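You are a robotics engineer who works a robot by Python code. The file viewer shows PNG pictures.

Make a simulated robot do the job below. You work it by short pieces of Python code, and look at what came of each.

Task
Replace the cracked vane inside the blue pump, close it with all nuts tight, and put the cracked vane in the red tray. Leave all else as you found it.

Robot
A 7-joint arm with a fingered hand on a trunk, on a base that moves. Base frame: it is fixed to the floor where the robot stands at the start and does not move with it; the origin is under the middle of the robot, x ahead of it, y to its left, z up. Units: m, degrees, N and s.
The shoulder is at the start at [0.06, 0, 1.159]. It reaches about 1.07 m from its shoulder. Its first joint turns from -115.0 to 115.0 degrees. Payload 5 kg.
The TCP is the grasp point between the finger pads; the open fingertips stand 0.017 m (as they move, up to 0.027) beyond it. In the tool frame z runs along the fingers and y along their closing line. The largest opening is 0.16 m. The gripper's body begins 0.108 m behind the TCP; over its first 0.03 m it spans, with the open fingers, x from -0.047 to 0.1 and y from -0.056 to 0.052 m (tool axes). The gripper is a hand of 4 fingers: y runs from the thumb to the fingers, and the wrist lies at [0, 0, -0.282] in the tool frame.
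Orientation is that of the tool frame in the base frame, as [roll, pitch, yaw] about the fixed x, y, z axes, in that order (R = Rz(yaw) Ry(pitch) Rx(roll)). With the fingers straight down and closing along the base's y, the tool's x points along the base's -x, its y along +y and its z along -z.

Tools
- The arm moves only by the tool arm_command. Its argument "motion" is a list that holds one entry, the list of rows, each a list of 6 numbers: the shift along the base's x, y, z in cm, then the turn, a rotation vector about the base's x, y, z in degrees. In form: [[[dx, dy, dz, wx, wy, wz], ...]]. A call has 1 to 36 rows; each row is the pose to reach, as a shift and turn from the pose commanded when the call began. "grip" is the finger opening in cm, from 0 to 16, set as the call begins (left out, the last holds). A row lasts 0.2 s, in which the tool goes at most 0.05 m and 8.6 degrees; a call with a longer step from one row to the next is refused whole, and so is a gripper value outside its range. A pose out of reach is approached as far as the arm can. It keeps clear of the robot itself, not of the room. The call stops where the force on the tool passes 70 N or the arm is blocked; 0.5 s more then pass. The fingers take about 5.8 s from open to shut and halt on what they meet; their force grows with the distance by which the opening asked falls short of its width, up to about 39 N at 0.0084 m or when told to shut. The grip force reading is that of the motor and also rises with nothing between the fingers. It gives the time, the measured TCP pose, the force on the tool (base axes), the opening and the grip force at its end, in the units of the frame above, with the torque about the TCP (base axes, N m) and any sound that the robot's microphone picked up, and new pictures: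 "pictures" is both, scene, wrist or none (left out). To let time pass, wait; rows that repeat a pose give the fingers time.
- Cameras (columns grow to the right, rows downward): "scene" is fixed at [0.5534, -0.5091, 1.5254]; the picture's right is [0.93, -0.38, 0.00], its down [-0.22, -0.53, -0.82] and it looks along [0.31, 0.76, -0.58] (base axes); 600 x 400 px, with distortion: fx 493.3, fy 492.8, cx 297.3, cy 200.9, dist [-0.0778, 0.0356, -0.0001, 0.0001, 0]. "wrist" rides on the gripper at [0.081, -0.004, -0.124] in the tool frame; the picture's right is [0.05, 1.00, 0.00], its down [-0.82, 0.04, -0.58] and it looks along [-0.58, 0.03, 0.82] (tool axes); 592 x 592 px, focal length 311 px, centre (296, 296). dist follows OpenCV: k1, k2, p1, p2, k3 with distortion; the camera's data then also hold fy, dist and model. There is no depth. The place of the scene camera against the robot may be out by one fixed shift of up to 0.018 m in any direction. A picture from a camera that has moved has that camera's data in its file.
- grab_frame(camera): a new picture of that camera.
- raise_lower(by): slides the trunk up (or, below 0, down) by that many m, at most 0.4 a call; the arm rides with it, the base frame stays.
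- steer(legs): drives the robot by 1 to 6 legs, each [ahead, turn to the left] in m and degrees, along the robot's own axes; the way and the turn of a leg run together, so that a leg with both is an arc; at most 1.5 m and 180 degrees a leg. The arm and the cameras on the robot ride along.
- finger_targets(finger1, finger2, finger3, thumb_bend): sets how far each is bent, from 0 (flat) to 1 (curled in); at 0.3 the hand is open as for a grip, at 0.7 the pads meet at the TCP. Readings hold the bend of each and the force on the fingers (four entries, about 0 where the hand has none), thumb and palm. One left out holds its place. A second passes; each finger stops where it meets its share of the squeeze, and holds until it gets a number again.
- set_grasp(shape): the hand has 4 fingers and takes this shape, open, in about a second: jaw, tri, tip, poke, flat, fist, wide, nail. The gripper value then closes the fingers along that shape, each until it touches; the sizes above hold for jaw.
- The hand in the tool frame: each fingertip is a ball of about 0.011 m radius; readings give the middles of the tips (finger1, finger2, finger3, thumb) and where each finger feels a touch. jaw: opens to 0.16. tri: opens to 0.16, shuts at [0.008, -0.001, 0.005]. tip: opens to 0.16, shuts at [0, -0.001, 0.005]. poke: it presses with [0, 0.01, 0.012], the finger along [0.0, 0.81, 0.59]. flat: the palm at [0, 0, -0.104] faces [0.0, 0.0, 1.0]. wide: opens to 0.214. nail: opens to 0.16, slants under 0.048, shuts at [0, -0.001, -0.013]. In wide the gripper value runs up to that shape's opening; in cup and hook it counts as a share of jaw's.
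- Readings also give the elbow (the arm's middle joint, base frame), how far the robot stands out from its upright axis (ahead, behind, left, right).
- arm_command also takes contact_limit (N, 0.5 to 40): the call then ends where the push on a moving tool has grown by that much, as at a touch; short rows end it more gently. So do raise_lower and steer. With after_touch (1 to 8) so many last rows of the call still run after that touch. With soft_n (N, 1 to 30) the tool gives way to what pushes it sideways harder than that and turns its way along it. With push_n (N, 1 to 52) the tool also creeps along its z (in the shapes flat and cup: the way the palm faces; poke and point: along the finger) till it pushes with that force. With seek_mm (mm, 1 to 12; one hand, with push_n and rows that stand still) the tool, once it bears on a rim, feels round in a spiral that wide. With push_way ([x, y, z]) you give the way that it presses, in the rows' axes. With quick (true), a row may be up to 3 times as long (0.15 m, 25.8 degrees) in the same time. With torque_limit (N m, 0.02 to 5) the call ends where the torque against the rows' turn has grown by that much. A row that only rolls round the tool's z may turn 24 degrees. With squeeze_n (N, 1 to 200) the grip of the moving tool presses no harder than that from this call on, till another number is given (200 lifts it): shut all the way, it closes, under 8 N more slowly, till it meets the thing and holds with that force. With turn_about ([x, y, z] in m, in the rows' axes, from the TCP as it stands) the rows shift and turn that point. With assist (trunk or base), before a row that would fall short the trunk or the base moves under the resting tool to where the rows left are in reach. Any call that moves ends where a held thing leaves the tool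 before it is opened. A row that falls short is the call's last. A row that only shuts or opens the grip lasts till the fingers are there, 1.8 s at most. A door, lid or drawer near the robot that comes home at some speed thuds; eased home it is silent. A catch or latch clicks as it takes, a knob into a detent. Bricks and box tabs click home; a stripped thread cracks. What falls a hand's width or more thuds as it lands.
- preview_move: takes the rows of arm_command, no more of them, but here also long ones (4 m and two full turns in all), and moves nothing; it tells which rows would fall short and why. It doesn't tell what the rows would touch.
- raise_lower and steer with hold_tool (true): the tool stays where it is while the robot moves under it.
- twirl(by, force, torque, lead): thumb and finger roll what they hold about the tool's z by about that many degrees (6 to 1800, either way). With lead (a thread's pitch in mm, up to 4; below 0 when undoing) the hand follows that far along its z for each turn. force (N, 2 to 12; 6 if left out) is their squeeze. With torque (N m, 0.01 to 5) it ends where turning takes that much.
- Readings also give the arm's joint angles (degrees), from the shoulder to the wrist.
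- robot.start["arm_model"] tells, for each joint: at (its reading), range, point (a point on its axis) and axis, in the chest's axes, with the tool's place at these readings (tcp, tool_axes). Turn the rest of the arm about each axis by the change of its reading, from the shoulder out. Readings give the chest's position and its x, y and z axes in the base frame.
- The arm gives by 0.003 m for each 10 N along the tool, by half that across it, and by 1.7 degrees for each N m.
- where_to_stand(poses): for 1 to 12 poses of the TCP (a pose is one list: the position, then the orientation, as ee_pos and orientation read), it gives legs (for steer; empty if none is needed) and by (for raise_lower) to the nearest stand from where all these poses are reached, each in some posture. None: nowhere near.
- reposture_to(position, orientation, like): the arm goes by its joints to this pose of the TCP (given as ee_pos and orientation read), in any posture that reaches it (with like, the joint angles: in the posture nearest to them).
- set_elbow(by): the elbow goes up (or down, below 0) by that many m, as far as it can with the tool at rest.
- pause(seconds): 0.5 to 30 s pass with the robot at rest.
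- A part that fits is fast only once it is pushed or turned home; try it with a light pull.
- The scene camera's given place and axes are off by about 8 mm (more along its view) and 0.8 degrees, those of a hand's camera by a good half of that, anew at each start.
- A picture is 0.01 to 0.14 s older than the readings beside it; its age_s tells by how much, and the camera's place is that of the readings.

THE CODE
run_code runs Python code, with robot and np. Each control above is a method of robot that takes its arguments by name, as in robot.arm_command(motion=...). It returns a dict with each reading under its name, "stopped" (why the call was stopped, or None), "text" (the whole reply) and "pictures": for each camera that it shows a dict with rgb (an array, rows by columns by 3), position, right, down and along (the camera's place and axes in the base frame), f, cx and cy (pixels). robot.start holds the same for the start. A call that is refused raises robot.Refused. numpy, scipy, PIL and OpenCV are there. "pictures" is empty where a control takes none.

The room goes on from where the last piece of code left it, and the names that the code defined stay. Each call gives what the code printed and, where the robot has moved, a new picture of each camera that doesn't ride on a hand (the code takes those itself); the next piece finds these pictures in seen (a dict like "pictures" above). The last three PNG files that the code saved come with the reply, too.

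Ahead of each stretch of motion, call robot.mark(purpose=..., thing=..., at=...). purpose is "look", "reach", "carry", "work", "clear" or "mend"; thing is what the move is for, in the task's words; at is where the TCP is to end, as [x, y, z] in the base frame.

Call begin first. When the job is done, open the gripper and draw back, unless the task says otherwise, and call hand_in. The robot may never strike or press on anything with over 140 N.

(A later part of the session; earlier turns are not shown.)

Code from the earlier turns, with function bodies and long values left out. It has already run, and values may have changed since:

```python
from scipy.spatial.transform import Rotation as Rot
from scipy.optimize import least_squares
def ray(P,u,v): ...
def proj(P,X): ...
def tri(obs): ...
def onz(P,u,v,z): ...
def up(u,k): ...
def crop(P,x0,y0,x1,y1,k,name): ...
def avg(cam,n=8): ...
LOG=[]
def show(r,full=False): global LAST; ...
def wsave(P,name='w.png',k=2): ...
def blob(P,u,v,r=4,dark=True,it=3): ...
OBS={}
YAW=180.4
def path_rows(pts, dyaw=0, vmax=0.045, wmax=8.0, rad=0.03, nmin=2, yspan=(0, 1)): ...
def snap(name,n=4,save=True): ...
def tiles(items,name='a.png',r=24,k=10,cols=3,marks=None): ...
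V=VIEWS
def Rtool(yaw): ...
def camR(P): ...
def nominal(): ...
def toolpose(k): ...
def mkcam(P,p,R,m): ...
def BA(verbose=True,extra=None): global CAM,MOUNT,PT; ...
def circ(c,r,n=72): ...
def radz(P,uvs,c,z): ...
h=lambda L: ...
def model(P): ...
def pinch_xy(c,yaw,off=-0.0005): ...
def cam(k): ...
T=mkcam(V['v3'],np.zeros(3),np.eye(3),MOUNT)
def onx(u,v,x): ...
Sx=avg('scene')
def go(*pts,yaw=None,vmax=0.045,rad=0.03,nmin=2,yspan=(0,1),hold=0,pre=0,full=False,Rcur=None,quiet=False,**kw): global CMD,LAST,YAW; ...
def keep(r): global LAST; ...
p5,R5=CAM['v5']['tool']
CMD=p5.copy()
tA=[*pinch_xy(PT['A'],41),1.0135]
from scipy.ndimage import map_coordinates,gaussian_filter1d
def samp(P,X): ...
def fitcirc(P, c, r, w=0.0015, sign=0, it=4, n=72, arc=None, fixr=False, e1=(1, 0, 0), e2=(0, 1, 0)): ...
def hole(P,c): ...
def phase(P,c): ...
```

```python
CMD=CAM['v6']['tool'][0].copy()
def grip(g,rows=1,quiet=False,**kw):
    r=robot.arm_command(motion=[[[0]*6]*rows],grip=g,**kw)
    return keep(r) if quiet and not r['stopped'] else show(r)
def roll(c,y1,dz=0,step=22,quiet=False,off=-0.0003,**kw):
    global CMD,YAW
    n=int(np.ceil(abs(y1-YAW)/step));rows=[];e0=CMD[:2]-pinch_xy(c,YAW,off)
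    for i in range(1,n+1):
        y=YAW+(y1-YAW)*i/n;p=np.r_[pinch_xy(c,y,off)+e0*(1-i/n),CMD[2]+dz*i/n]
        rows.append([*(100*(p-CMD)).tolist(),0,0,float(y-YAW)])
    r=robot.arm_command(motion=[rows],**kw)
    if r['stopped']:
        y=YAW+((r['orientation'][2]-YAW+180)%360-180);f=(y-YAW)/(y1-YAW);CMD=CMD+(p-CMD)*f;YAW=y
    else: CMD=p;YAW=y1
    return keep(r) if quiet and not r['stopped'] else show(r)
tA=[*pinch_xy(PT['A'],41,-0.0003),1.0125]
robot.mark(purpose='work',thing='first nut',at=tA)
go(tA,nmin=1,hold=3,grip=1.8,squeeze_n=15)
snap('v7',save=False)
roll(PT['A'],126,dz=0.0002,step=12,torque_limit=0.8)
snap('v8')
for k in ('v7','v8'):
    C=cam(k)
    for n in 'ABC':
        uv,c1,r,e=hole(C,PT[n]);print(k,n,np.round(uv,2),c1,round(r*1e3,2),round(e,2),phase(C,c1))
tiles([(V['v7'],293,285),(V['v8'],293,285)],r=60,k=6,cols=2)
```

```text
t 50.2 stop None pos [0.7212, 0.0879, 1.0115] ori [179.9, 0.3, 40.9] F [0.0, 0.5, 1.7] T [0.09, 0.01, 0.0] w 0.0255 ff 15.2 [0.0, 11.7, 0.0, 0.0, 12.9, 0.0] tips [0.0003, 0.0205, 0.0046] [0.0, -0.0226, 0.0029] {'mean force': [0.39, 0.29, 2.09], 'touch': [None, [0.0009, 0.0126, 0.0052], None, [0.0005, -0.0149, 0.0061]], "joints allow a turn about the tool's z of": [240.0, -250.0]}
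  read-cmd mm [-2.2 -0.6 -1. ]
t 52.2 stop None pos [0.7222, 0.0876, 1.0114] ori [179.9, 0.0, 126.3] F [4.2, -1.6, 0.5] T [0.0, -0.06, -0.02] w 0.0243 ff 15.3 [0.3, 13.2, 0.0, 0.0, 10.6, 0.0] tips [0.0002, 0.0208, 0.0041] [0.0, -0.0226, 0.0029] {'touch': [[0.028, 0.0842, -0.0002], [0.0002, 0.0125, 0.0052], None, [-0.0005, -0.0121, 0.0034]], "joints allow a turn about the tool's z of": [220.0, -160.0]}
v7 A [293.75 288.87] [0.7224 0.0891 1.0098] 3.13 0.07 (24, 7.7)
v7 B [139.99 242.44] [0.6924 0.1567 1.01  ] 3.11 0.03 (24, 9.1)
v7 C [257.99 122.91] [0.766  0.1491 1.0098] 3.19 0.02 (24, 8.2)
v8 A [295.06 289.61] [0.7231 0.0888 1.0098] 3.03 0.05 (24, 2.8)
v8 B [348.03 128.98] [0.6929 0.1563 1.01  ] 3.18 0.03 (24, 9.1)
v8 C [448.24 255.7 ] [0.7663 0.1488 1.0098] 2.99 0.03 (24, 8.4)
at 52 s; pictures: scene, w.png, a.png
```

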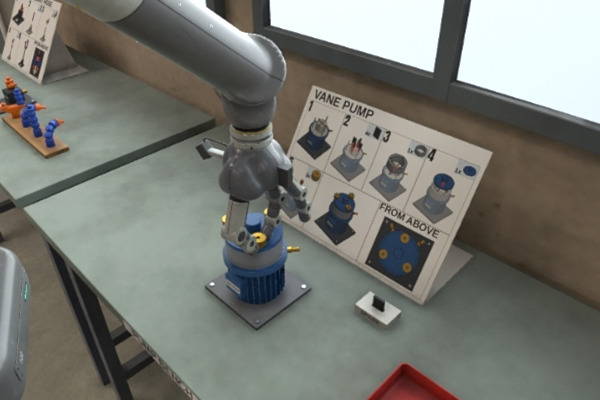

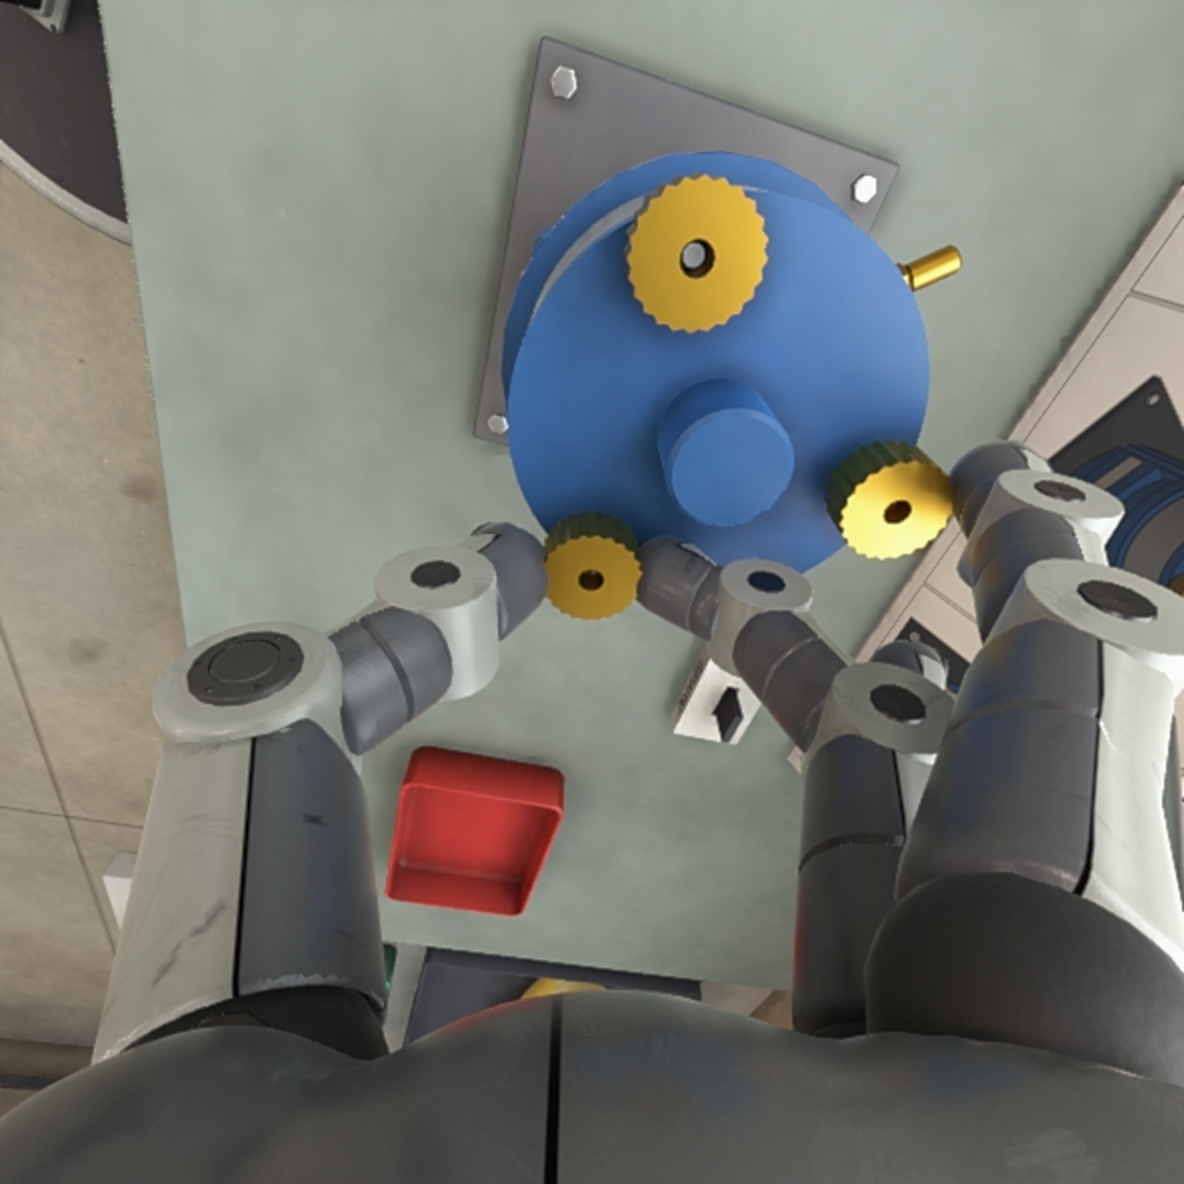

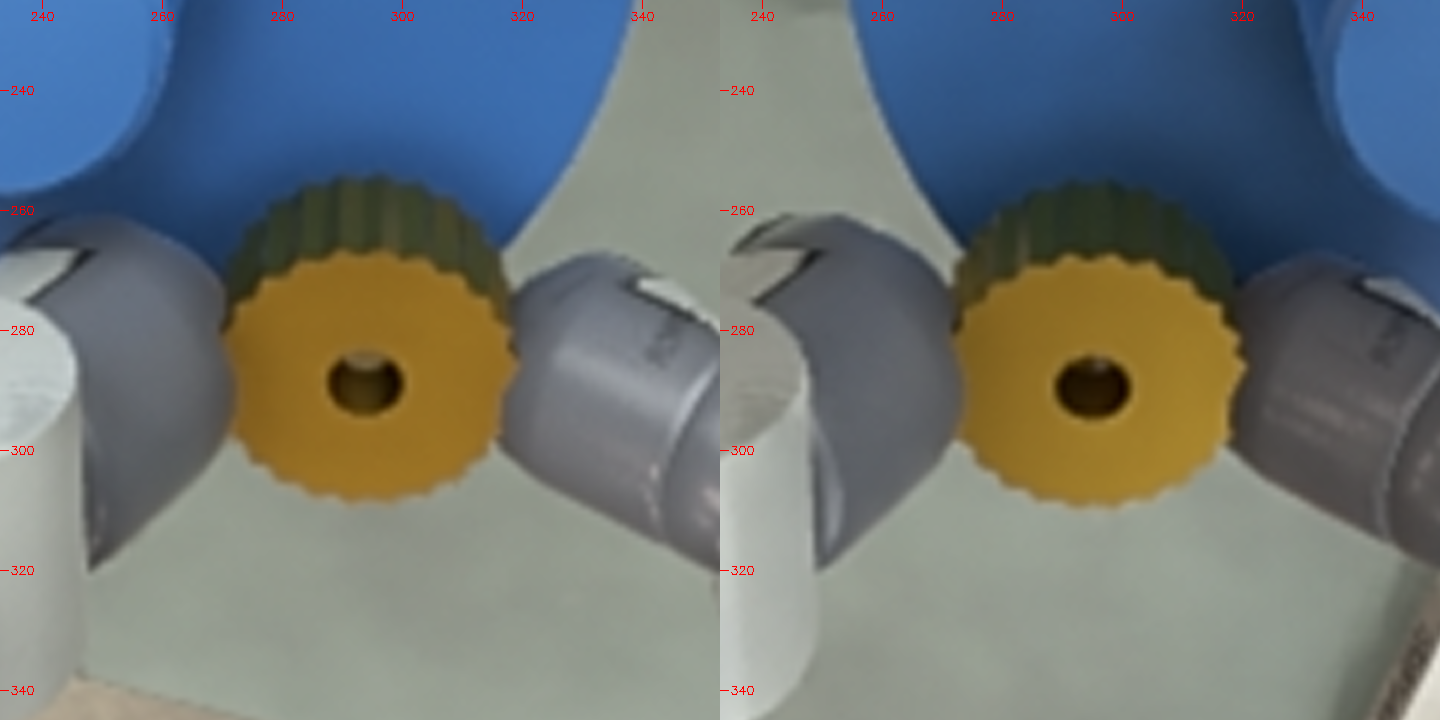

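```python
def locate(k,refs):
    # refine the tool's pose in view k from reference points {name:(X,uv)}
    p,R=toolpose(k)
    def mk(x): 
        R1=Rot.from_rotvec(x[3:]).as_matrix()@R;C=mkcam(V[k],p+x[:3],R1,MOUNT);C['tool']=(p+x[:3],R1);return C
    X=np.array([a for a,b in refs]);uv=np.array([b for a,b in refs])
    o=least_squares(lambda x:np.r_[x[:3]/0.0005,x[3:]/np.radians(.07),(proj(mk(x),X)-uv).ravel()/0.2],np.zeros(6),x_scale=1e-3)
    C=mk(o.x);C['chi']=2*o.cost;return C
def axis_z(C,uv,c):
    o,d=ray(C,*uv);s=((c[:2]-o[:2])@d[:2])/(d[:2]@d[:2]);X=o+s*d;return X[2],np.cross(np.r_[d[:2]/np.linalg.norm(d[:2]),0],np.r_[X[:2]-c[:2],0])[2]
def nutstate(n,others,zg):
    snap('tmp',2,False);C=cam('tmp');C=locate('tmp',[(PT[m],hole(C,PT[m])[0]) for m in others])
    uv,c1,r,e=hole(C,[*PT[n][:2],zg]);z,lat=axis_z(C,uv,PT[n])
    return z,lat,C
zn=1.0105
for i in range(3):
    grip(3.2,quiet=True)
    roll(PT['A'],41,quiet=True)
    grip(1.8,quiet=True,squeeze_n=8)
    w0=LAST['gripper_width'],LAST['finger_force']
    roll(PT['A'],124,dz=0.0003,quiet=True)
    zn,lat,C=nutstate('A','BC',zn)
    print(i,LAST['t'],w0,'rise',round((zn-PT['A'][2])*1e3,2),'lat',round(lat*1e3,2),phase(C,np.r_[PT['A'][:2],zn]),'tool-cmd',(C['tool'][0]-CMD)*1e3,LAST['wrist_force'],LAST['finger forces'],LAST['fingertips'][0])
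wsave(V['tmp'])
```

```text
0 57.6 (0.023, 8.1) rise 0.47 lat 0.03 (24, 10.2) tool-cmd [ 0.2667 -1.7075 -0.086 ] [4.1, -2.3, 0.1] [0.0, 8.1, 0.0, 0.1, 5.2, 0.0] [0.0298, 0.106, 0.001]
1 63.2 (0.0221, 7.4) rise 0.87 lat 0.0 (24, 14.8) tool-cmd [-0.109  -0.9936 -0.4604] [5.1, -1.0, -0.2] [0.1, 8.5, 0.1, 0.1, 5.0, 0.0] [0.0295, 0.1036, 0.002]
2 68.8 (0.023, 7.9) rise 0.92 lat 0.05 (24, 6.1) tool-cmd [-0.5412 -1.6491 -0.7433] [5.5, -2.2, 0.3] [0.0, 7.9, 0.0, 0.0, 5.1, 0.0] [0.03, 0.0961, 0.0045]
at 69 s; pictures: scene, w.png
```

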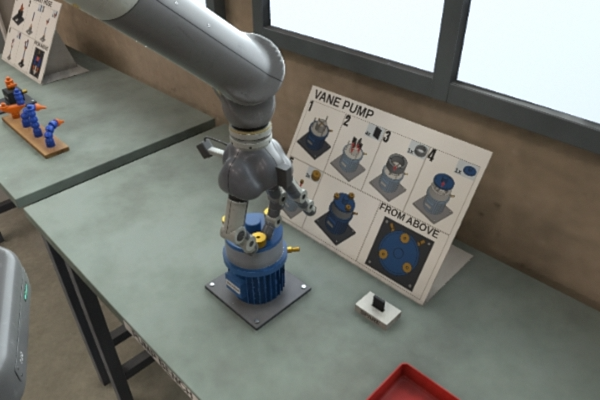

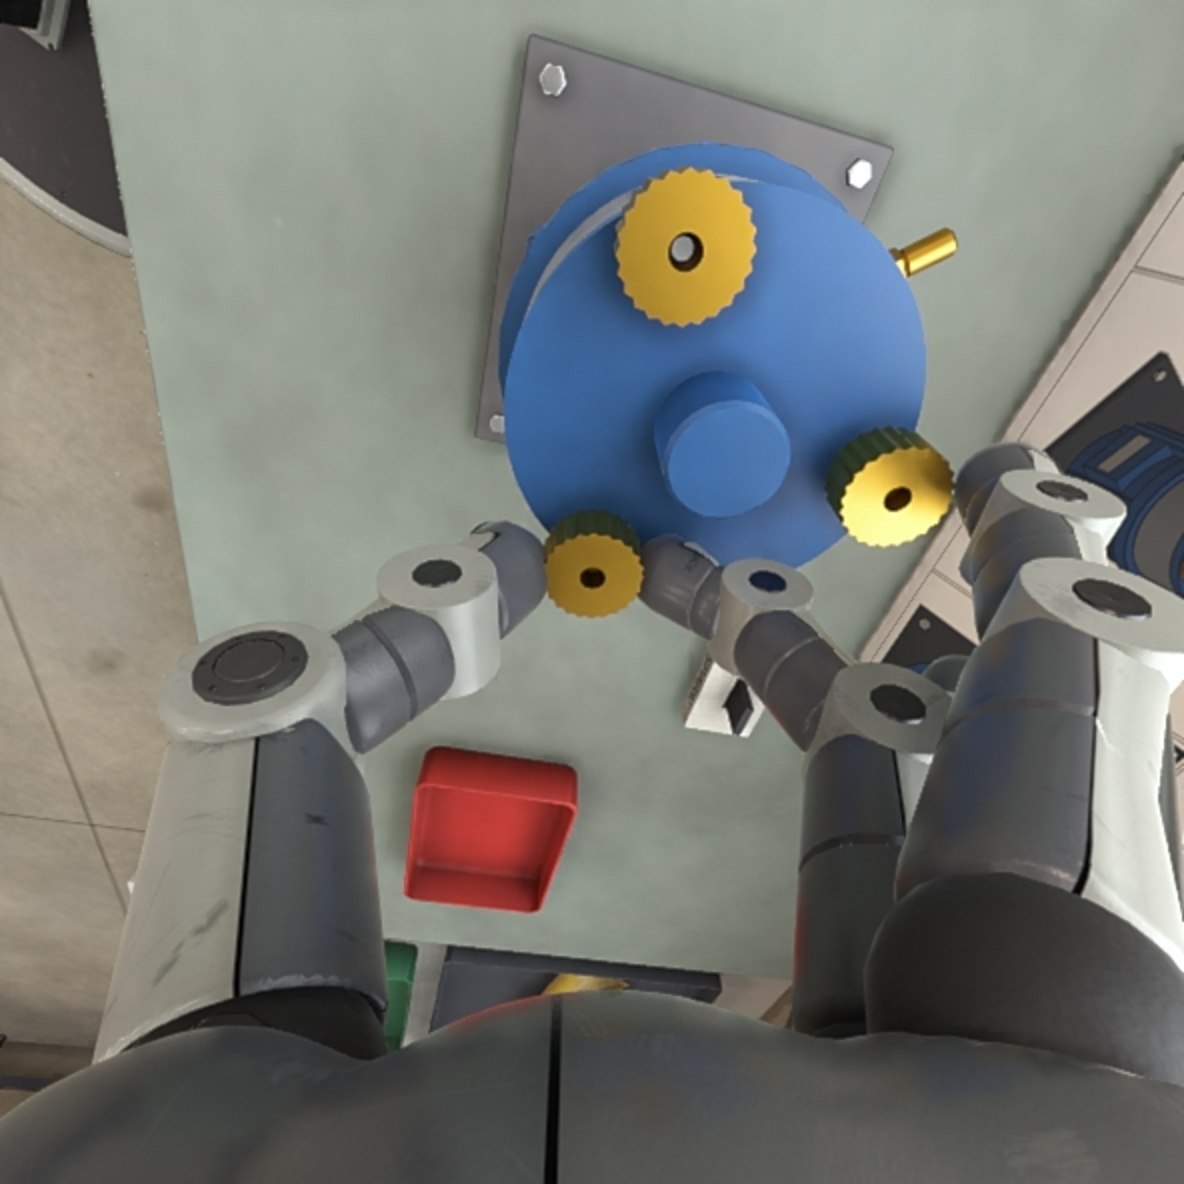

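```python
print([l['t'] for l in LOG[-9:]])
def roll(c,y1,z1=None,zlast=0,step=22,quiet=False,off=0.0,pre=0,hold=0,**kw):
    global CMD,YAW
    n=max(1,int(np.ceil(abs(y1-YAW)/step)));rows=[[0]*6]*pre;e0=CMD[:2]-pinch_xy(c,YAW,off);dz=0 if z1 is None else z1-CMD[2]
    for i in range(1,n+1):
        y=YAW+(y1-YAW)*i/n;p=np.r_[pinch_xy(c,y,off)+e0*(1-i/n),CMD[2]+dz*i/n+(zlast if i==n else 0)]
        rows.append([*(100*(p-CMD)).tolist(),0,0,float(y-YAW)])
    r=robot.arm_command(motion=[rows+[rows[-1]]*hold],**kw)
    if r['stopped']:
        y=YAW+((r['orientation'][2]-YAW+180)%360-180);f=(y-YAW)/(y1-YAW);CMD=CMD+(p-CMD)*f;YAW=y
    else: CMD=p;YAW=y1
    return keep(r) if quiet and not r['stopped'] else show(r)
def undo(n,others,ymid,zn,nmax=8):
    global CMD
    for i in range(nmax):
        roll(PT[n],ymid-43,z1=max(zn+0.0005,1.012),quiet=True,pre=2,grip=3.2)
        e1=np.array(LAST['ee_pos'])-CMD;f1=LAST['finger forces']
        if LAST['stopped']:return zn,False
        grip(2.0,quiet=True,squeeze_n=8)
        e2=np.array(LAST['ee_pos'])-CMD
        roll(PT[n],ymid+41,z1=CMD[2]+0.00025,zlast=0.0013,quiet=True)
        z1,lat,C=nutstate(n,others,zn+0.0003);F=LAST['wrist_force']
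        print(i,LAST['t'],LAST['gripper_width'],'rise',round((z1-PT[n][2])*1e3,2),'lat',round(lat*1e3,2),phase(C,np.r_[PT[n][:2],z1])[1],'e',np.round((e1+e2)*500,1),np.round((C['tool'][0]-CMD)*1e3,1),F,LAST['finger forces'],max(f1))
        free=z1-zn>0.0009;zn=z1
        CMD[:2]+=0.4*(e1+e2)[:2]/2
        if free or LAST['stopped'] or LAST['gripper_width']<0.019:return zn,free
    return zn,False
CMD[:2]-=[0.001,0.0008]
zn,free=undo('A','BC',83.5,zn,4);print(free)
wsave(V['tmp'])
```

```text
[57.6, 59.3, 60.6, 61.9, 63.2, 65.0, 66.5, 67.5, 68.8]
0 74.2 0.0238 rise 1.39 lat -0.06 0.3 e [-0.6 -0.1 -0.3] [-0.4 -0.2 -1.3] [3.3, -1.6, 0.4] [0.0, 7.1, 0.0, 0.1, 5.2, 0.0] 3.5
1 78.8 0.0232 rise 1.72 lat 0.03 9.7 e [-1.6  1.9  0.3] [-0.3 -0.  -0.7] [2.4, -1.9, -2.0] [0.0, 7.3, 0.0, 0.0, 5.5, 0.1] 0.1
2 83.7 0.0234 rise 1.68 lat -0.04 14.7 e [-1.2 -0.8 -0.1] [ 0.1 -0.6 -0.6] [4.1, -1.4, -3.6] [0.0, 7.2, 0.0, 0.1, 3.4, 0.0] 2.6
3 89.3 0.023 rise 2.21 lat -0.02 7.2 e [-0.6  0.8  0.6] [-0.   0.3 -0.6] [-0.8, 1.0, -2.4] [0.0, 6.2, 0.1, 0.1, 6.1, 0.1] 3.0
False
at 89 s; pictures: scene, w.png
```

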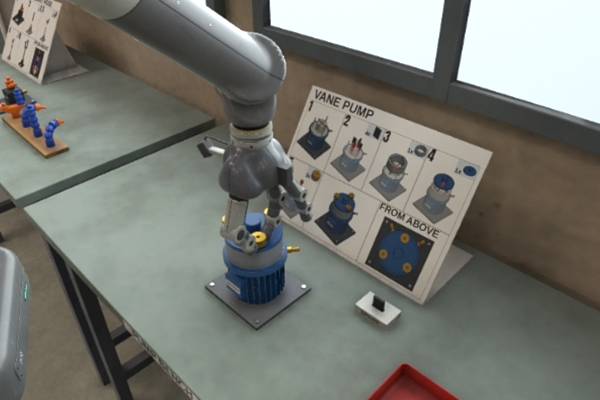

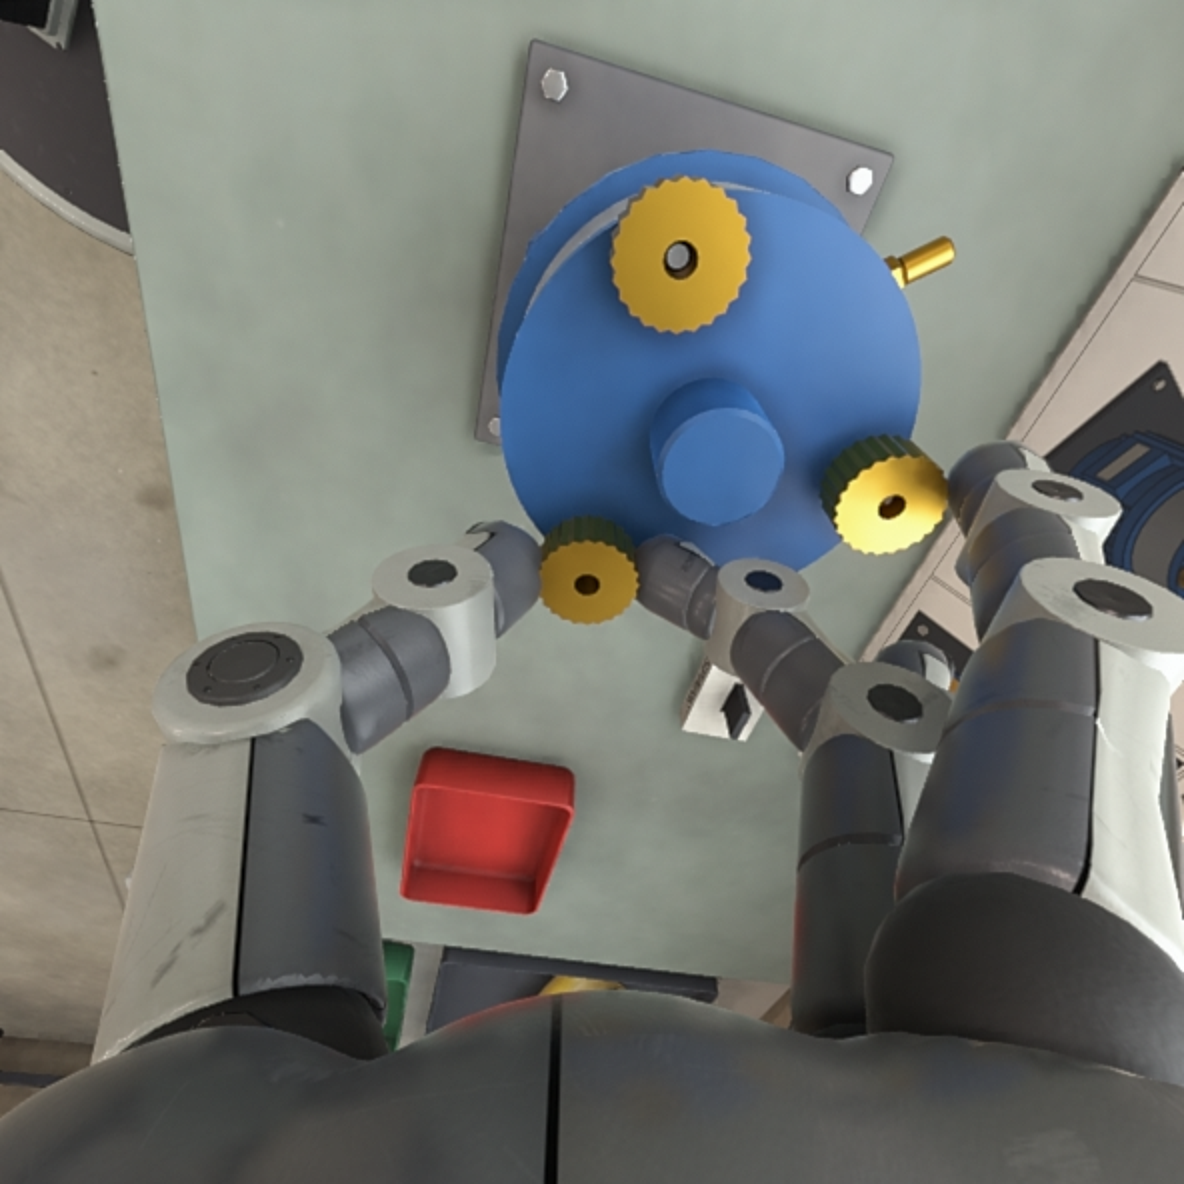

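```python
for l in LOG[-12:]: print(l['t'],l['ee_pos'],l['orientation'],l['gripper_width'],l['wrist_force'],l['finger forces'],l.get('touch'),l['fingertips'][1],l['fingertips'][3])
```

```text
71.6 [0.7226, 0.0885, 1.0119] [-179.6, 0.1, 39.8] 0.0328 [-1.5, -0.3, 3.4] [0.0, 0.1, 0.1, 0.0, 3.5, 0.0] [None, None, None, [0.0012, -0.032, 0.0193]] [-0.0005, 0.0259, 0.0061] [0.0003, -0.0282, 0.0044]
72.9 [0.7228, 0.0888, 1.0115] [-179.6, 0.2, 40.3] 0.0249 [0.3, -0.3, 2.5] [0.0, 6.1, 0.0, 0.0, 8.5, 0.0] [None, [0.0008, 0.0134, 0.0053], None, [0.0009, -0.0178, 0.0093]] [-0.0002, 0.0215, 0.0052] [0.0001, -0.0229, 0.0035]
74.2 [0.7237, 0.0883, 1.013] [-180.0, 0.1, 124.7] 0.0238 [3.3, -1.6, 0.4] [0.0, 7.1, 0.0, 0.1, 5.2, 0.0] [None, [0.0009, 0.0127, 0.0061], None, [-0.0009, -0.0111, 0.0029]] [-0.0004, 0.0214, 0.006] [0.0001, -0.0229, 0.0035]
76.5 [0.7216, 0.0908, 1.0124] [-179.9, 0.2, 40.1] 0.0326 [-1.1, -0.7, 0.6] [0.1, 0.0, 0.0, 0.1, 0.1, 0.1] None [-0.0003, 0.0271, 0.006] [-0.0015, -0.0279, 0.004]
77.6 [0.7218, 0.0906, 1.0122] [-179.7, 0.3, 40.5] 0.0234 [0.5, -0.6, 0.9] [0.0, 6.9, 0.1, 0.0, 7.7, 0.0] [None, [0.0009, 0.0128, 0.006], None, [0.0004, -0.017, 0.0069]] [-0.001, 0.0216, 0.0057] [-0.0005, -0.0244, 0.0041]
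78.8 [0.7228, 0.0896, 1.0119] [179.8, 0.1, 124.9] 0.0232 [2.4, -1.9, -2.0] [0.0, 7.3, 0.0, 0.0, 5.5, 0.1] [None, [0.0025, 0.0132, 0.0058], None, [0.0006, -0.0129, 0.004]] [-0.001, 0.0216, 0.0057] [-0.0005, -0.023, 0.004]
81.1 [0.7222, 0.0881, 1.0119] [-179.8, 0.2, 40.3] 0.0319 [-0.7, -0.8, 2.0] [0.0, 0.0, 0.0, 0.0, 2.6, 0.0] [None, None, None, [0.0024, -0.0318, 0.0192]] [-0.0004, 0.0261, 0.0059] [0.0001, -0.0282, 0.0031]
82.4 [0.722, 0.0878, 1.0121] [-179.7, 0.2, 40.4] 0.0253 [0.9, -0.7, 1.0] [0.0, 6.1, 0.1, 0.0, 7.1, 0.0] [None, [0.0014, 0.0123, 0.0051], None, [0.002, -0.0187, 0.0094]] [0.0, 0.0217, 0.0054] [-0.0001, -0.0241, 0.003]
83.7 [0.7244, 0.0873, 1.0128] [179.9, 0.0, 125.0] 0.0234 [4.1, -1.4, -3.6] [0.0, 7.2, 0.0, 0.1, 3.4, 0.0] [None, [-0.0001, 0.0126, 0.0058], None, [0.0019, -0.0119, 0.0028]] [0.0, 0.0217, 0.0054] [0.0001, -0.0228, 0.0034]
86.9 [0.7231, 0.0893, 1.012] [-179.8, 0.0, 40.2] 0.0324 [0.4, -0.8, 4.2] [0.1, 0.0, 0.0, 0.2, 3.0, 0.0] [None, None, None, [0.0001, -0.031, 0.0177]] [0.0004, 0.0277, 0.0064] [-0.0008, -0.0274, 0.0037]
88.0 [0.7222, 0.0898, 1.0132] [-179.8, 0.1, 40.6] 0.0235 [-0.5, 0.7, 3.0] [0.0, 5.7, 0.0, 0.0, 8.7, 0.0] [None, [-0.001, 0.0134, 0.0058], None, [0.0009, -0.0186, 0.01]] [0.0, 0.0208, 0.0055] [0.0005, -0.0226, 0.0044]
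89.3 [0.7227, 0.0896, 1.0122] [-179.8, 0.2, 124.7] 0.023 [-0.8, 1.0, -2.4] [0.0, 6.2, 0.1, 0.1, 6.1, 0.1] [None, [-0.0001, 0.0127, 0.0059], None, [0.0004, -0.0128, 0.0041]] [0.0, 0.0208, 0.0055] [0.0005, -0.0226, 0.0044]
at 89 s; pictures: none, as the robot has not moved
```

```python
def undo(n,others,ymid,zn,nmax=8,first=False):
    global CMD
    for i in range(nmax):
        if not(first and i==0): roll(PT[n],ymid-42,z1=max(zn+0.0013,1.0128),quiet=True,pre=2,grip=3.2)
        e1=np.array(LAST['ee_pos'])-CMD;f1=LAST['finger forces']
        if LAST['stopped']:return zn,False
        if first and i==0:
            grip(1.8,quiet=True,squeeze_n=16);e2=np.array(LAST['ee_pos'])-CMD
            roll(PT[n],ymid+40,z1=CMD[2]+0.00025,step=12,quiet=True,torque_limit=0.9)
        else:
            grip(2.0,quiet=True,squeeze_n=8);e2=np.array(LAST['ee_pos'])-CMD
            roll(PT[n],ymid+41,z1=CMD[2]+0.00025,zlast=0.0014 if zn-PT[n][2]>ZFREE else 0,quiet=True)
        z1,lat,C=nutstate(n,others,zn+0.0003);F=LAST['wrist_force']
        print(i,LAST['t'],LAST['gripper_width'],'rise',round((z1-PT[n][2])*1e3,2),'lat',round(lat*1e3,2),phase(C,np.r_[PT[n][:2],z1])[1],'e',np.round((e1+e2)*500,1),np.round((C['tool'][0]-CMD)*1e3,1),F,LAST['finger forces'],max(f1))
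        free=z1-zn>0.0009;zn=z1
        CMD[:2]+=0.3*(e1+e2)[:2]/2
        if free or LAST['stopped'] or LAST['gripper_width']<0.019:return zn,free
    return zn,False
ZFREE=0.001
zn,free=undo('A','BC',83.5,zn,10);print(free)
wsave(V['tmp'])
```

```text
0 94.1 0.0214 rise 2.14 lat -0.01 0.1 e [ 0.9 -0.9  0.3] [ 0.8  0.2 -1.1] [-1.0, 3.4, -3.3] [0.0, 6.1, 0.0, 0.1, 5.5, 0.0] 0.1
1 99.0 0.0218 rise 2.46 lat -0.01 7.9 e [-1.3  0.1  0.6] [ 0.3 -0.1 -0.4] [1.2, -0.3, -4.8] [0.1, 6.6, 0.1, 0.0, 5.5, 0.0] 0.1
2 104.1 0.0214 rise 2.71 lat -0.01 12.1 e [0.  1.2 0.4] [ 0.3  1.  -0.8] [-1.4, 1.4, 1.0] [0.0, 5.7, 0.0, 0.1, 6.6, 0.0] 0.1
3 109.0 0.0214 rise 3.02 lat 0.01 3.3 e [ 1.  -0.6 -0.5] [-0.1 -0.1 -0.8] [-0.2, 2.3, -1.5] [0.0, 7.0, 0.1, 0.0, 5.2, 0.0] 0.1
4 113.8 0.024 rise 3.29 lat -0.06 11.2 e [-0.  -1.2 -0.6] [ 0.1  0.2 -0.8] [0.6, 0.7, -2.7] [0.1, 6.0, 0.0, 0.0, 5.3, 0.0] 0.1
5 118.8 0.0239 rise 3.53 lat 0.05 1.8 e [-0.1  0.9  1. ] [-0.2  0.3 -0.2] [-0.5, 0.3, -0.8] [0.0, 6.0, 0.1, 0.0, 5.4, 0.0] 0.1
6 123.7 0.0237 rise 3.86 lat -0.04 6.3 e [-0.1 -0.5  0.2] [-0.2  0.1 -1.2] [0.2, 3.1, -1.3] [0.0, 7.2, 0.1, 0.1, 4.8, 0.0] 0.1
7 128.3 0.0213 rise 3.79 lat -0.03 14.3 e [-0.3  0.7  1. ] [ 0.4  0.7 -0.5] [-0.4, 2.8, -3.5] [0.0, 5.7, 0.0, 0.0, 4.9, 0.1] 0.1
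8 133.3 0.0231 rise 6.91 lat -0.15 8.7 e [1.6 0.4 1.4] [0.2 0.3 0.2] [-0.5, 2.2, -0.6] [0.1, 7.2, 0.0, 0.1, 5.2, 0.1] 0.1
True
at 133 s; pictures: scene, w.png
```

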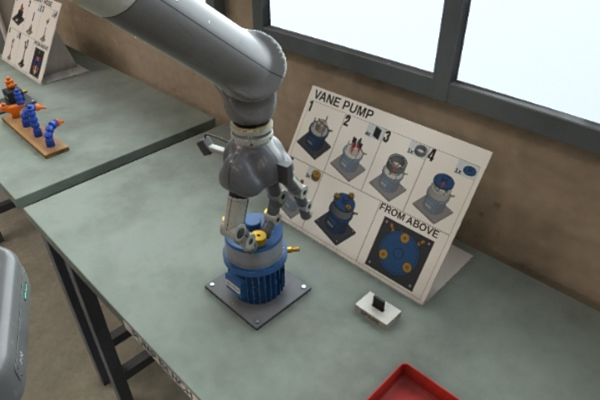

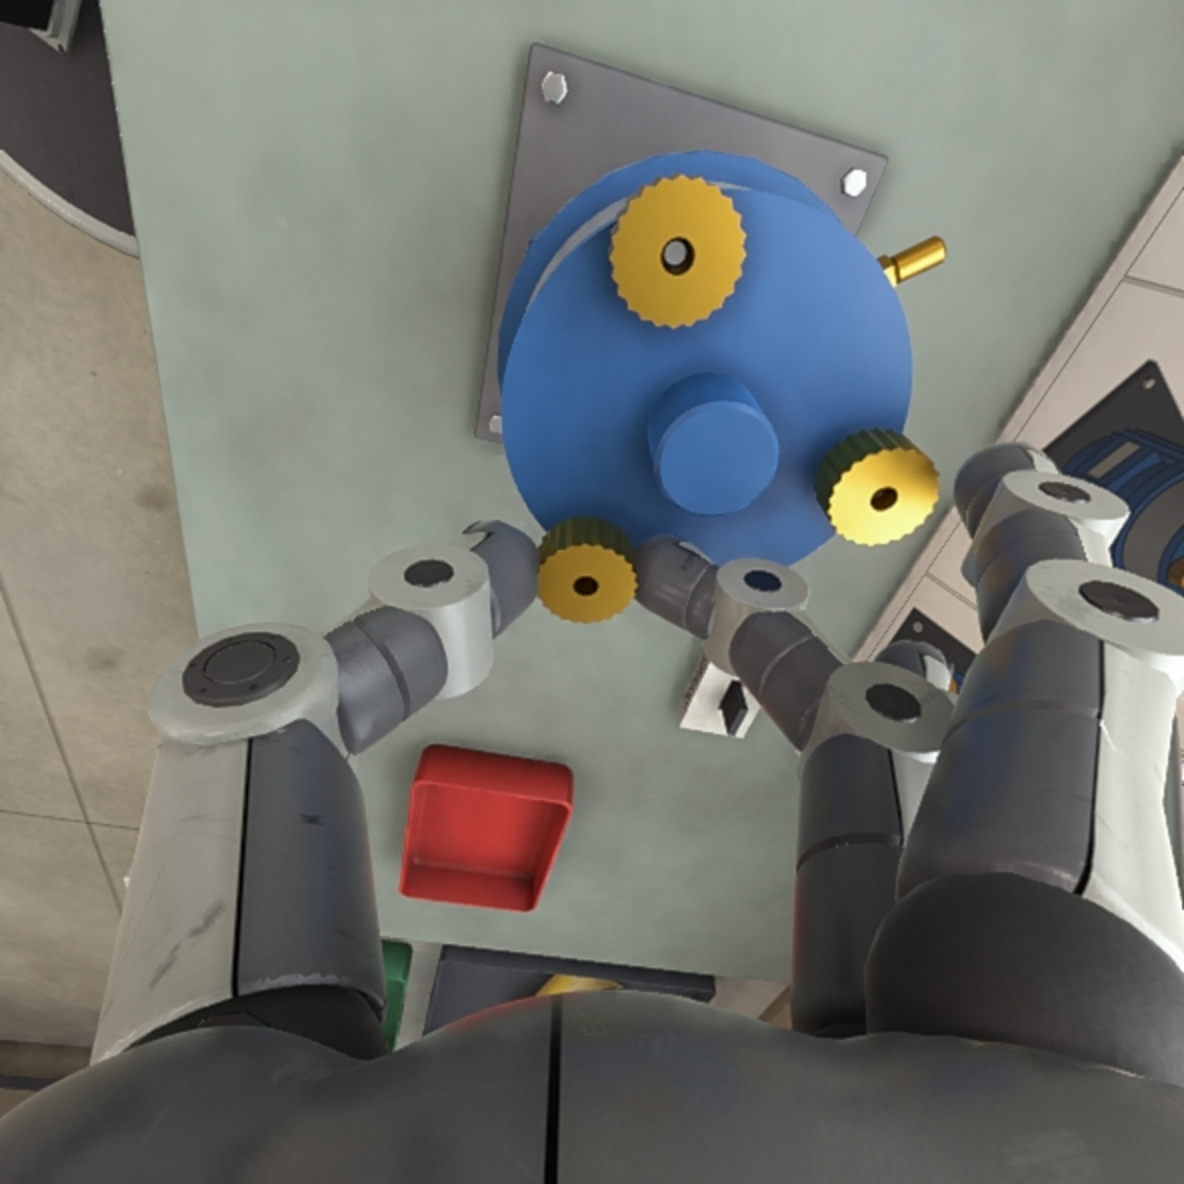

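```python
NB=np.array([np.cos(np.radians(24)),np.sin(np.radians(24))]);TB=np.array([-NB[1],NB[0]])
def bench(n,t): return n*NB+t*TB
PARK={'A':bench(0.57,-0.41),'B':bench(0.57,-0.365),'C':bench(0.57,-0.32)};print(PARK)
q=PARK['A']
robot.mark(purpose='carry',thing='first nut',at=[*q,0.871])
go([*CMD[:2],1.032],vmax=0.007)
go([*CMD[:2],1.055],[*(0.5*CMD[:2]+0.5*q),1.04],[*q,0.94],[*q,0.884],yaw=114,rad=0.06)
snap('p1')
```

```text
{'A': array([ 0.6875, -0.1427]), 'B': array([ 0.6692, -0.1016]), 'C': array([ 0.6509, -0.0605])}
t 134.4 stop None pos [0.7228, 0.0885, 1.0328] ori [180.0, 0.0, 124.5] F [0.1, 0.2, -0.5] T [-0.02, 0.03, 0.01] w 0.0231 ff 8.1 [0.1, 6.4, 0.0, 0.0, 6.4, 0.1] tips [0.0, 0.0192, 0.006] [-0.0005, -0.0238, 0.0042] {'touch': [None, [0.0016, 0.0117, 0.0068], None, [-0.0011, -0.0131, 0.0043]], "joints allow a turn about the tool's z of": [220.0, -160.0]}
  read-cmd mm [-0.9 -0.4  0.8]
t 136.9 stop None pos [0.6883, -0.1427, 0.8872] ori [-179.8, 0.0, 114.1] F [0.5, 0.2, -0.1] T [0.0, 0.05, -0.03] w 0.023 ff 7.9 [0.1, 6.3, 0.1, 0.0, 6.4, 0.0] tips [0.0, 0.0192, 0.006] [-0.0001, -0.0235, 0.0041] {'touch': [None, [0.0015, 0.012, 0.0057], None, [-0.0009, -0.013, 0.0033]], "joints allow a turn about the tool's z of": [320.0, -160.0]}
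  read-cmd mm [0.8 0.  3.2]
at 137 s; pictures: scene, w.png
```

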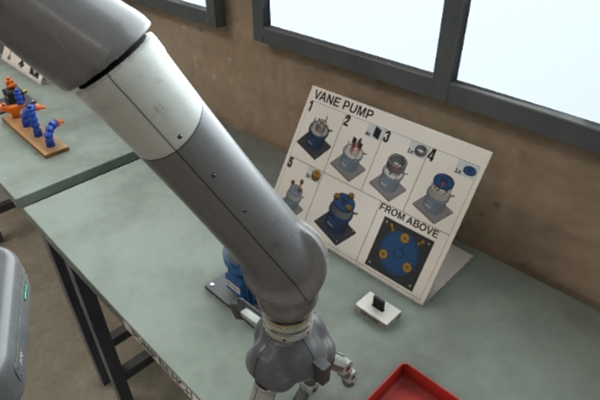

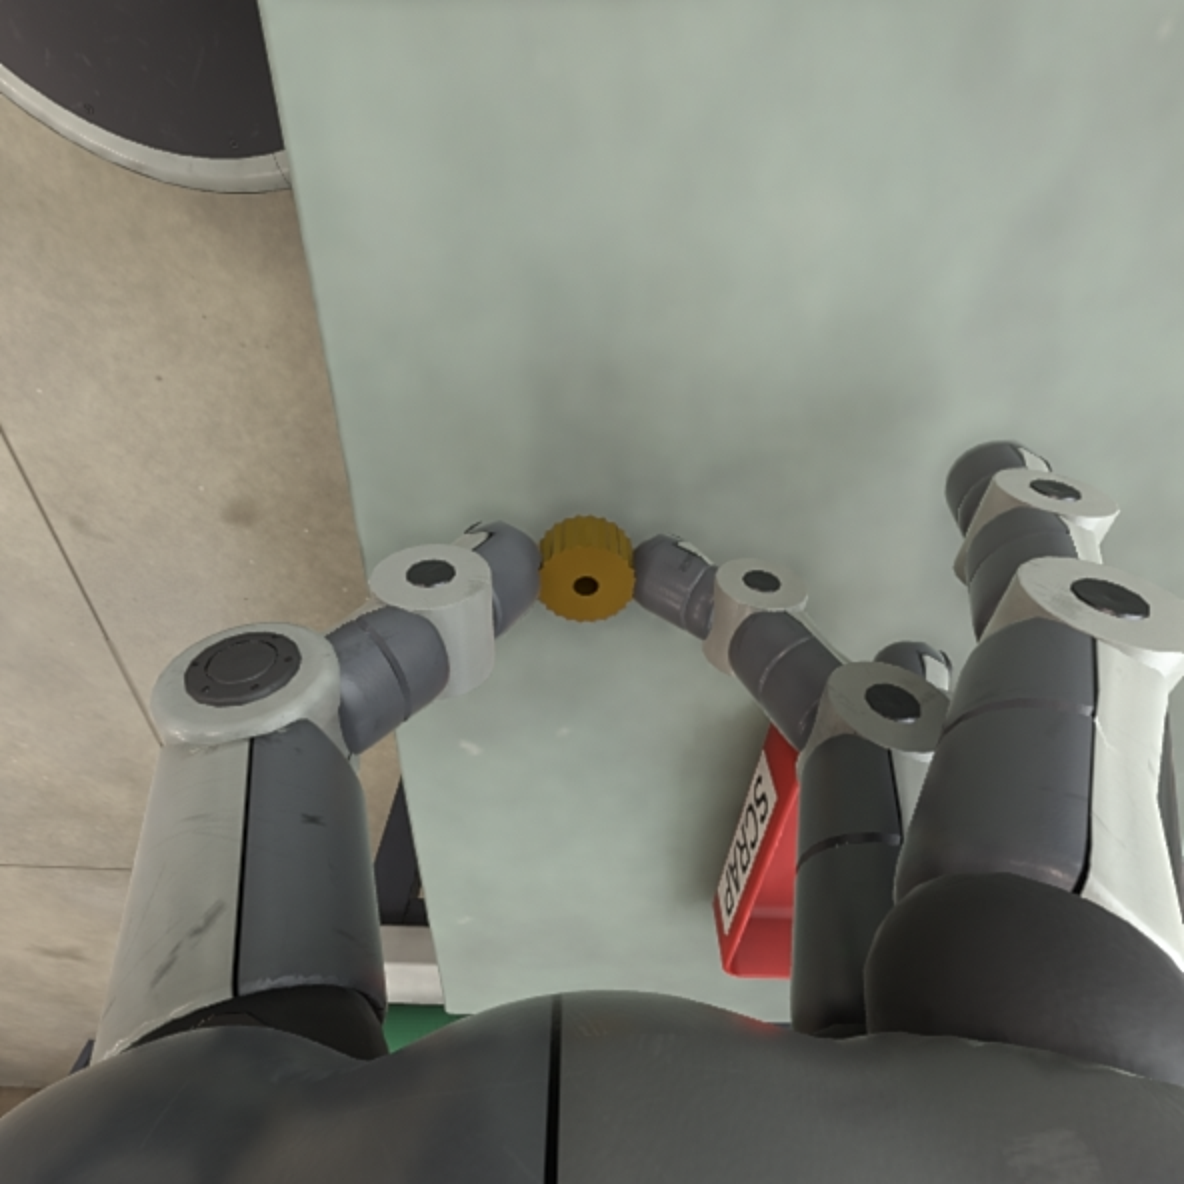

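```python
def down(z,step=0.003,lim=2.5,**kw):
    global CMD
    n=int(np.ceil((CMD[2]-z)/step));rows=[[0,0,-100*(CMD[2]-z)*i/n,0,0,0] for i in range(1,n+1)]
    r=show(robot.arm_command(motion=[rows],contact_limit=lim,**kw))
    CMD=np.array([*CMD[:2],r['ee_pos'][2]-0.0003*max(r['wrist_force'][2],0) if r['stopped'] else z]);return r
r=down(0.862)
snap('p2')
```

```text
t 138.9 stop stopped in row 8: the force on the tool changed by as much as was asked; the commanded pose now lies on the row's line, as far along as the tool got pos [0.6867, -0.1451, 0.8687] ori [-179.8, 0.3, 114.2] F [0.3, 0.6, 1.8] T [0.0, 0.04, 0.01] w 0.0217 ff 8.2 [0.0, 6.9, 0.0, 0.0, 9.5, 0.0] tips [0.0, 0.0192, 0.006] [0.0005, -0.0241, 0.0038] {'touch': [None, [0.0013, 0.0122, 0.0059], None, [0.0002, -0.0174, 0.0086]], "joints allow a turn about the tool's z of": [320.0, -160.0], 'stopped in row 8': "the force on the tool changed by as much as was asked; the commanded pose now lies on the row's line, as far along as the tool got"}
at 139 s; pictures: scene, w.png
```

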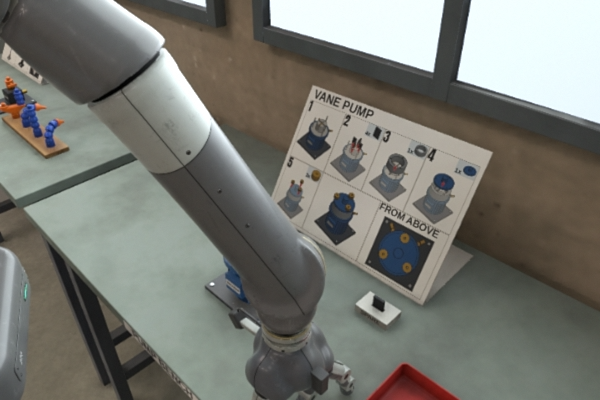

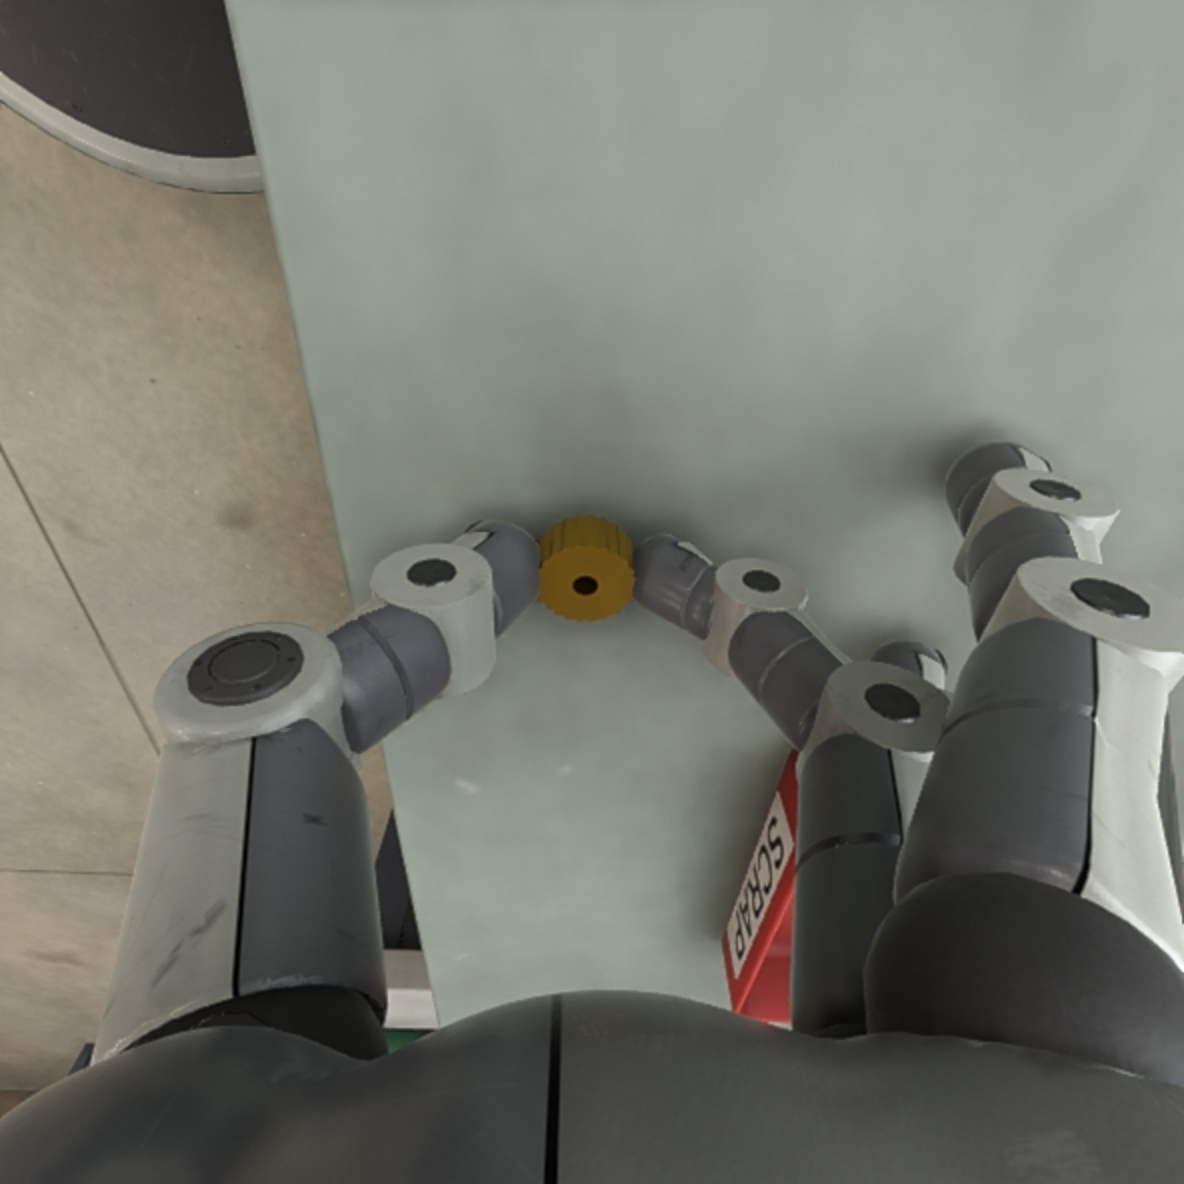

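```python
ZT=0.850
robot.mark(purpose='clear',thing='first nut',at=[*CMD[:2],0.91])
grip(3.3,quiet=True)
snap('pA',save=False)
q=PT['B'][:2]
robot.mark(purpose='reach',thing='second nut',at=[*q,1.0128])
go([*CMD[:2],0.95],[*(0.6*CMD[:2]+0.4*q),1.06],[*q,1.065],[*q,1.04],yaw=102,rad=0.06)
snap('b1');C=cam('b1')
for n in 'BC':
    uv,c1,r,e=hole(C,PT[n]);print(n,np.round(uv,2),c1,PT[n],round(r*1e3,2),round(e,2),phase(C,c1))
Sx=avg('scene')
tiles([(C,*proj(C,PT['A']-[0,0,0.01])[0]),(V['pA'],293,285),(Sx,258,240)],r=36,k=7)
```

```text
t 143.5 stop None pos [0.6926, 0.157, 1.0437] ori [179.8, 0.2, 102.0] F [0.5, 0.5, -0.8] T [-0.03, 0.01, 0.02] w 0.0317 ff 0.0 [0.1, 0.1, 0.0, 0.0, 0.1, 0.0] tips [-0.0006, 0.0263, 0.0057] [0.0005, -0.0289, 0.0042] {"joints allow a turn about the tool's z of": [180.0, -190.0]}
  read-cmd mm [-0.5  0.7  3.7]
B [294.75 262.15] [0.6932 0.1567 1.01  ] [0.6931 0.1563 1.01  ] 3.08 0.05 (24, 9.1)
C [404.13 300.59] [0.768  0.1478 1.0098] [0.7668 0.1487 1.0098] 3.17 0.26 (13, 24.5)
at 144 s; pictures: scene, w.png, a.png
```

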